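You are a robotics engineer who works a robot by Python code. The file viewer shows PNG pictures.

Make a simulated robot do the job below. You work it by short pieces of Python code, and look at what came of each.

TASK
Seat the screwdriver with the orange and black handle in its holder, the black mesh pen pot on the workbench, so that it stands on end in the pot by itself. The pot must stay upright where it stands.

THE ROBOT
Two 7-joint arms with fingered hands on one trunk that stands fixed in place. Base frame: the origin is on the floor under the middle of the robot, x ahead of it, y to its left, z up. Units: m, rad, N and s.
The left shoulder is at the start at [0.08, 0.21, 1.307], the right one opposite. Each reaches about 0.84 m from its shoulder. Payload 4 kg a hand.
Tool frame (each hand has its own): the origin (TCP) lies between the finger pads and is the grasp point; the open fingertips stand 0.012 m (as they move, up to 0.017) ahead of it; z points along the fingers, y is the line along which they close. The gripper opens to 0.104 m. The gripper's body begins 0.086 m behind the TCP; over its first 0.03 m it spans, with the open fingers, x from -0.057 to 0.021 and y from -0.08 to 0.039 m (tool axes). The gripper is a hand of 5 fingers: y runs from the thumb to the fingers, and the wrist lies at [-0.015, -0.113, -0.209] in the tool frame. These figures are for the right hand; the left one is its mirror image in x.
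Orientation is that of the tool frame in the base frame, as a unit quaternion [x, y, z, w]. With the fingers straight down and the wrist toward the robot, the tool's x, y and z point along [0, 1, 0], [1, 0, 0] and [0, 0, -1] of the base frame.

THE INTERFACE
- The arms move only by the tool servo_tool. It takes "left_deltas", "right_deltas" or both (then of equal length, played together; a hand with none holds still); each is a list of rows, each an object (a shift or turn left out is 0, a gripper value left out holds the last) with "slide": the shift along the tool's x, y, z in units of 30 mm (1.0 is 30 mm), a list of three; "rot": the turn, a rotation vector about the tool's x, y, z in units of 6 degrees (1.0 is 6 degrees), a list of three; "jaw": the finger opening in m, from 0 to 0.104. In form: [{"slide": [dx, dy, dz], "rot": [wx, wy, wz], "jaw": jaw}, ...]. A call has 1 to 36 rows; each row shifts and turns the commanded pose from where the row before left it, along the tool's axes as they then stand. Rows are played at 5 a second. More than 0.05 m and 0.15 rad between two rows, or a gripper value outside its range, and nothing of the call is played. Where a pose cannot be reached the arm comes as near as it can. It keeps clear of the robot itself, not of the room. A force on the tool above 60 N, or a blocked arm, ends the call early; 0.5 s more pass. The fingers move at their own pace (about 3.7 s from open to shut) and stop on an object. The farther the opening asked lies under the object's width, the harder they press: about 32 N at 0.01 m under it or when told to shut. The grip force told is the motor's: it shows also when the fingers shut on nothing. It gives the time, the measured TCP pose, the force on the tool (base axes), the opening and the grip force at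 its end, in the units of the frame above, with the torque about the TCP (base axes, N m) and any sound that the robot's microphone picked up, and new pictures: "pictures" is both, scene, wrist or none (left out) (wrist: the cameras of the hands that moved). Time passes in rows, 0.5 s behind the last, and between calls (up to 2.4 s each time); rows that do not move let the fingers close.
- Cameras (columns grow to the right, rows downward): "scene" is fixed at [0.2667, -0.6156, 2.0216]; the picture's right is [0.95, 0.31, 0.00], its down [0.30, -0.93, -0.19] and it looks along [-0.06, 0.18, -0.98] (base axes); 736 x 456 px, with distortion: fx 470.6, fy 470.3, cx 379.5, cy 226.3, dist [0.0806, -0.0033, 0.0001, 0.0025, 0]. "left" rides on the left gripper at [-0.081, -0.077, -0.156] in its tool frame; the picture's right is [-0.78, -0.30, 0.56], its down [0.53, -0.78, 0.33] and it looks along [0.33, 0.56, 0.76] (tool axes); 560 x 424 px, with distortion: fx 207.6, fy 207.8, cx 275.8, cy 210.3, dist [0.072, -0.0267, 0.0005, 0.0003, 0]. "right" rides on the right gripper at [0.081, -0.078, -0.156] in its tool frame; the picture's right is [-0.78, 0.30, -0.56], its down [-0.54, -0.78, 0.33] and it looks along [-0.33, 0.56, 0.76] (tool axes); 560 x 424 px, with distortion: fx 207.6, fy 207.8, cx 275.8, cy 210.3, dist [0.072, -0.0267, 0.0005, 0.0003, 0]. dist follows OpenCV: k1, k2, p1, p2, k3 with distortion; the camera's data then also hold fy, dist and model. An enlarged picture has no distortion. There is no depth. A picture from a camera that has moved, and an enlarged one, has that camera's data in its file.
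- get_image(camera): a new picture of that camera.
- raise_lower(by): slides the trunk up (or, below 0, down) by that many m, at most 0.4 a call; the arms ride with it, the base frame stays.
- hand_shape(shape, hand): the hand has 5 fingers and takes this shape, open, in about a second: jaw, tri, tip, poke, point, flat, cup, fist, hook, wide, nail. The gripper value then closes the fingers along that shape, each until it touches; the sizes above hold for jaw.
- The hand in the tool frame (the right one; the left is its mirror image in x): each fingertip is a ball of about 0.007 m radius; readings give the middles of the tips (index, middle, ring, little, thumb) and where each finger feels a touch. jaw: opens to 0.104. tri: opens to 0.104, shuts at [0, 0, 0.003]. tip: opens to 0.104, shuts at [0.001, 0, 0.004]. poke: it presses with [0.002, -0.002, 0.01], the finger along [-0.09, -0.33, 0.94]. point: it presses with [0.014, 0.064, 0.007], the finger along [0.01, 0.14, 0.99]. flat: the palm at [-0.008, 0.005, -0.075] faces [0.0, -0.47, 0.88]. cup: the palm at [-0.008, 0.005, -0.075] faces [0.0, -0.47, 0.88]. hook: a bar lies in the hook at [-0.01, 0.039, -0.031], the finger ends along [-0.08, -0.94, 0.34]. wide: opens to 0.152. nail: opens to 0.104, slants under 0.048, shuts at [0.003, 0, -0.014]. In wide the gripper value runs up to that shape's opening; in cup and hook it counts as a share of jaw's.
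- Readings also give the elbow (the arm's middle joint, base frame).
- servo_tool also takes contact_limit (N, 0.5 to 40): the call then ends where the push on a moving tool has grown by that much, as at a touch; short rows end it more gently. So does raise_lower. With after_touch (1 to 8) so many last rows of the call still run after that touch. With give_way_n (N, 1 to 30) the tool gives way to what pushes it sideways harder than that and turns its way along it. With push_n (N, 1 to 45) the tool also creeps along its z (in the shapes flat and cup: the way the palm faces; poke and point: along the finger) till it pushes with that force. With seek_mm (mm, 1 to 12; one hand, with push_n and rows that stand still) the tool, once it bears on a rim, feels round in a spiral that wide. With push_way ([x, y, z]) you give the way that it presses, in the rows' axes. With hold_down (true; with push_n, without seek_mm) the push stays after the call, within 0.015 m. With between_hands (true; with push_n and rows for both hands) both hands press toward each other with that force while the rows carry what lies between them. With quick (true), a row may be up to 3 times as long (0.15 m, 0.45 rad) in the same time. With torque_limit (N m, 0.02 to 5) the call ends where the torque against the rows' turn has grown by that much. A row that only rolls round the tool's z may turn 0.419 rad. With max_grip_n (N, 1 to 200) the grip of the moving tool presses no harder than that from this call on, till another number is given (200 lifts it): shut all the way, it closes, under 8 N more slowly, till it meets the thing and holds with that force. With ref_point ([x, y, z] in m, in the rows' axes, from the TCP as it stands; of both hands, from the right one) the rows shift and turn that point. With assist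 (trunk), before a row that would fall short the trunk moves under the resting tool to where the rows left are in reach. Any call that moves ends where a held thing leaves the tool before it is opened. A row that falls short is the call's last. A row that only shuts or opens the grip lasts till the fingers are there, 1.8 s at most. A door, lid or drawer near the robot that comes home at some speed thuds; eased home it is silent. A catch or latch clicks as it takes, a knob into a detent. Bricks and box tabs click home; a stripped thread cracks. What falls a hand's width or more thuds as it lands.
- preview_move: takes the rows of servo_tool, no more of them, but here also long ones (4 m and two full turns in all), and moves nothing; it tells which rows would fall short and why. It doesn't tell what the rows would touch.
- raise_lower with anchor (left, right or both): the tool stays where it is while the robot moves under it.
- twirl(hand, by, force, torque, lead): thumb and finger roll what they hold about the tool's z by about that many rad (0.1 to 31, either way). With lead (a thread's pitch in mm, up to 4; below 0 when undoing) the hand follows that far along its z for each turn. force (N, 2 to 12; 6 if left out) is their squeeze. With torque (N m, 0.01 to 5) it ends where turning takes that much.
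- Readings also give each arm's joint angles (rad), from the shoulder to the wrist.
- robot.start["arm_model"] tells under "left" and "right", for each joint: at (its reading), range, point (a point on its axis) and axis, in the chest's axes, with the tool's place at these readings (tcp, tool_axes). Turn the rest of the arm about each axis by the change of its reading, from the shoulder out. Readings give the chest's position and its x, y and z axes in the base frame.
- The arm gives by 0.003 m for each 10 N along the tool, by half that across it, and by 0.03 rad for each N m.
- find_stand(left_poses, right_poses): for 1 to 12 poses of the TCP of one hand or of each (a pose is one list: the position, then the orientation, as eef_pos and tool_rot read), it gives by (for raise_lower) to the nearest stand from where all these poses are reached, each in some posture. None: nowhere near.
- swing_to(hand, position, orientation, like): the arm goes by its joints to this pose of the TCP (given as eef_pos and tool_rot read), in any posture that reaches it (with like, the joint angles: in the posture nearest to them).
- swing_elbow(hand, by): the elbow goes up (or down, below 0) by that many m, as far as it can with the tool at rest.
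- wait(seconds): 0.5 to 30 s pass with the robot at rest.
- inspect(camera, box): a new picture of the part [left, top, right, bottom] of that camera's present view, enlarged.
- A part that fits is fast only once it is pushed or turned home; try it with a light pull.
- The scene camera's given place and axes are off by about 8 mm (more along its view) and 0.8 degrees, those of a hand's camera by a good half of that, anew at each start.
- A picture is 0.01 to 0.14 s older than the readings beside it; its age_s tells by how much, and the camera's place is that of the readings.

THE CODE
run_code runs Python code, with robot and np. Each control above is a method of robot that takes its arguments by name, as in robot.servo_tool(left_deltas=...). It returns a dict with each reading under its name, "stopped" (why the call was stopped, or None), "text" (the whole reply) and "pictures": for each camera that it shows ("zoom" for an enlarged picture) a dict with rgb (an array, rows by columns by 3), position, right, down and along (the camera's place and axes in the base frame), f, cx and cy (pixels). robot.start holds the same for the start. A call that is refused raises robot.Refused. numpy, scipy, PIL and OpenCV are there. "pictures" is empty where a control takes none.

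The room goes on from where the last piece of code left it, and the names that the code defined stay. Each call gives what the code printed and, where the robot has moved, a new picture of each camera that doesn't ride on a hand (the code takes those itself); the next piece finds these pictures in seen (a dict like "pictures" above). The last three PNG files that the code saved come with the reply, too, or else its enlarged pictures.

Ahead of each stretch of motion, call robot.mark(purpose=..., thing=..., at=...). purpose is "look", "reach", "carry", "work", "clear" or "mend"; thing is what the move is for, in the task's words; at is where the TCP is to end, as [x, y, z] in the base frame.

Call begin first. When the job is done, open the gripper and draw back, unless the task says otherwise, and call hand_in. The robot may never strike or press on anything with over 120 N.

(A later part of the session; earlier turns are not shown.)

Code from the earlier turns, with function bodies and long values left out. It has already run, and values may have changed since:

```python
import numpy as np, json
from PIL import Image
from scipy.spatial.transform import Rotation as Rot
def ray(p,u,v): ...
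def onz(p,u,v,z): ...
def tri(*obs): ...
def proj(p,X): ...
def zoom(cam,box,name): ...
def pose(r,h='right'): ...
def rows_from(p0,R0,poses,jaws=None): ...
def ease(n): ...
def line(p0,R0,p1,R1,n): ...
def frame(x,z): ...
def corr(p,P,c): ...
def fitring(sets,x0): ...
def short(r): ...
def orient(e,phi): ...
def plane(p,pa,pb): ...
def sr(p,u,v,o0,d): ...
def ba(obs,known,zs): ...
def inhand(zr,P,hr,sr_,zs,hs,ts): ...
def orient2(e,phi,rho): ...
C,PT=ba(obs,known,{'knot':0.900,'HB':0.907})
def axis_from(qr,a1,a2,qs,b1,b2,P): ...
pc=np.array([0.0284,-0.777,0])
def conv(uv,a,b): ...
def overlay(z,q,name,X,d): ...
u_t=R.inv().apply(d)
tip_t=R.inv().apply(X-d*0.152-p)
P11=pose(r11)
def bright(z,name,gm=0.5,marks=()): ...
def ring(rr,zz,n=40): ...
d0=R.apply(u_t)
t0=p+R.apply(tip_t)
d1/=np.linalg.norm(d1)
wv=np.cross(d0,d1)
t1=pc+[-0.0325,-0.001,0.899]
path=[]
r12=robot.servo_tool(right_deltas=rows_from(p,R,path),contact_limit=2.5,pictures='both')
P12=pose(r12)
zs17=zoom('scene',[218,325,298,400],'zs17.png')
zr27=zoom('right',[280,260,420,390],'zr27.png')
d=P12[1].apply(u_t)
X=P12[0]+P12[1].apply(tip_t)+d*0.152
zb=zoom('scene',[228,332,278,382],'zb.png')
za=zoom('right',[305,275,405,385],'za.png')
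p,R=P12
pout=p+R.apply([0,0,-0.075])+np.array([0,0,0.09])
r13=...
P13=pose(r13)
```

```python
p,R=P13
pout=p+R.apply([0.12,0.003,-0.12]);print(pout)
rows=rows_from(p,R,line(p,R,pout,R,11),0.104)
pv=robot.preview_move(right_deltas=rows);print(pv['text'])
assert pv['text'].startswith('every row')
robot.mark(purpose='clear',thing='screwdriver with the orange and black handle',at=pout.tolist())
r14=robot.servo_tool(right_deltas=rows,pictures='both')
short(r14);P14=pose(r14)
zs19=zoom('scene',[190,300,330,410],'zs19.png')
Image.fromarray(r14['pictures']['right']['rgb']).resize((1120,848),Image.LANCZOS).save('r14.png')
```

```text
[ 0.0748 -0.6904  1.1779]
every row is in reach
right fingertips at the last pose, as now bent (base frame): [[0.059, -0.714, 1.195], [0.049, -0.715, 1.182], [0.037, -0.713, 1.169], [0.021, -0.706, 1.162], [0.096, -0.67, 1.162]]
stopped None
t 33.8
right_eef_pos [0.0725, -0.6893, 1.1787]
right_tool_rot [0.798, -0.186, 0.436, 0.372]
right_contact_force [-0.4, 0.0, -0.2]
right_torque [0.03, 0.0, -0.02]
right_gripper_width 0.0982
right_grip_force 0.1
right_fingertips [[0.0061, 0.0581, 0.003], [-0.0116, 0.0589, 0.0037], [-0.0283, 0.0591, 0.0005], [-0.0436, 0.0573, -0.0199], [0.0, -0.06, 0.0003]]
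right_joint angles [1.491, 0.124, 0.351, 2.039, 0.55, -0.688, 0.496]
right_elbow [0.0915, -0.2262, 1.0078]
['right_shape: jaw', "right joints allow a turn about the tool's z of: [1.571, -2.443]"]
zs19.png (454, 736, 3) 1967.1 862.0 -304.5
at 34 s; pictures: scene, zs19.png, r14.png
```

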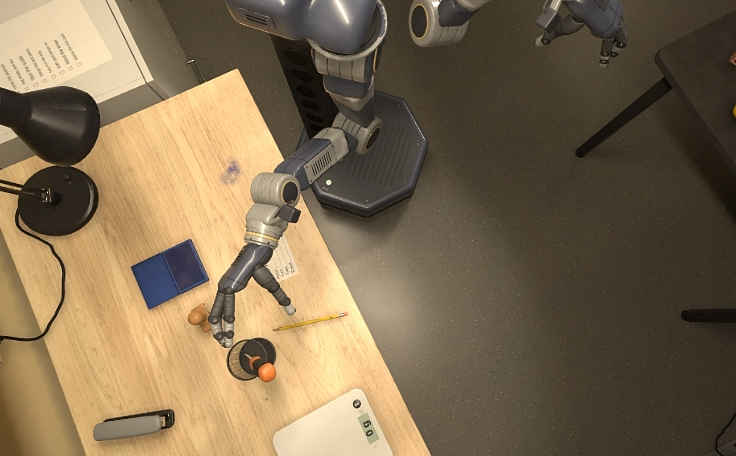

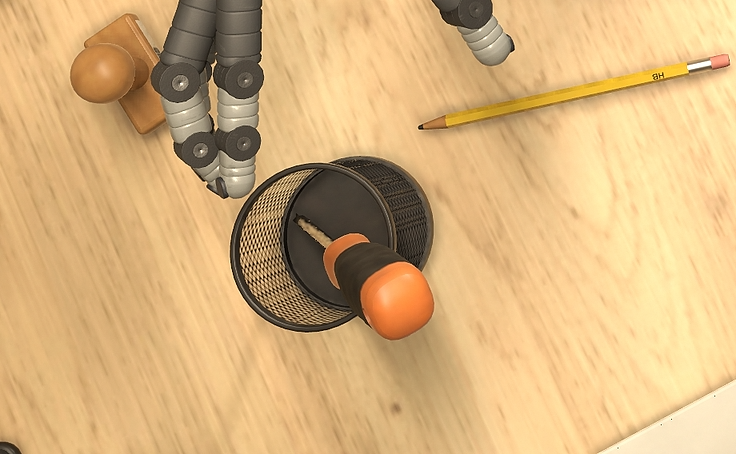

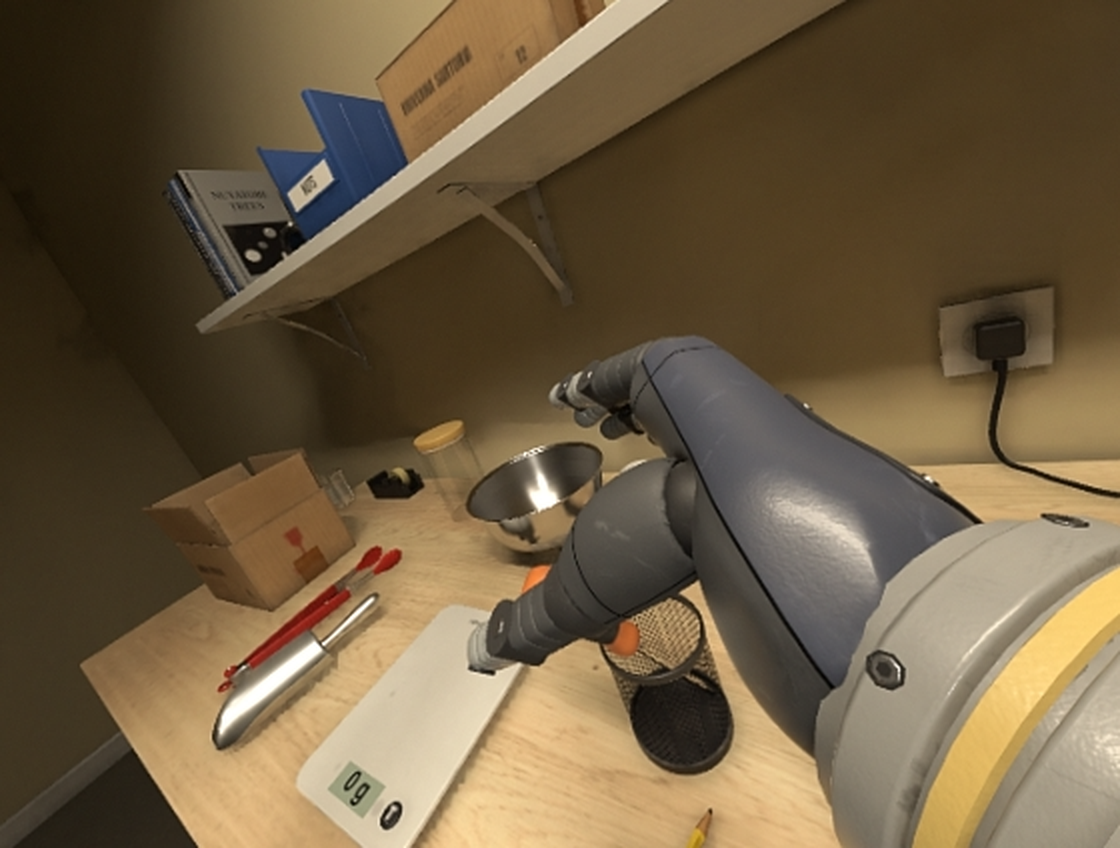

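Request:
hand_in()

```text
Handed in.
```

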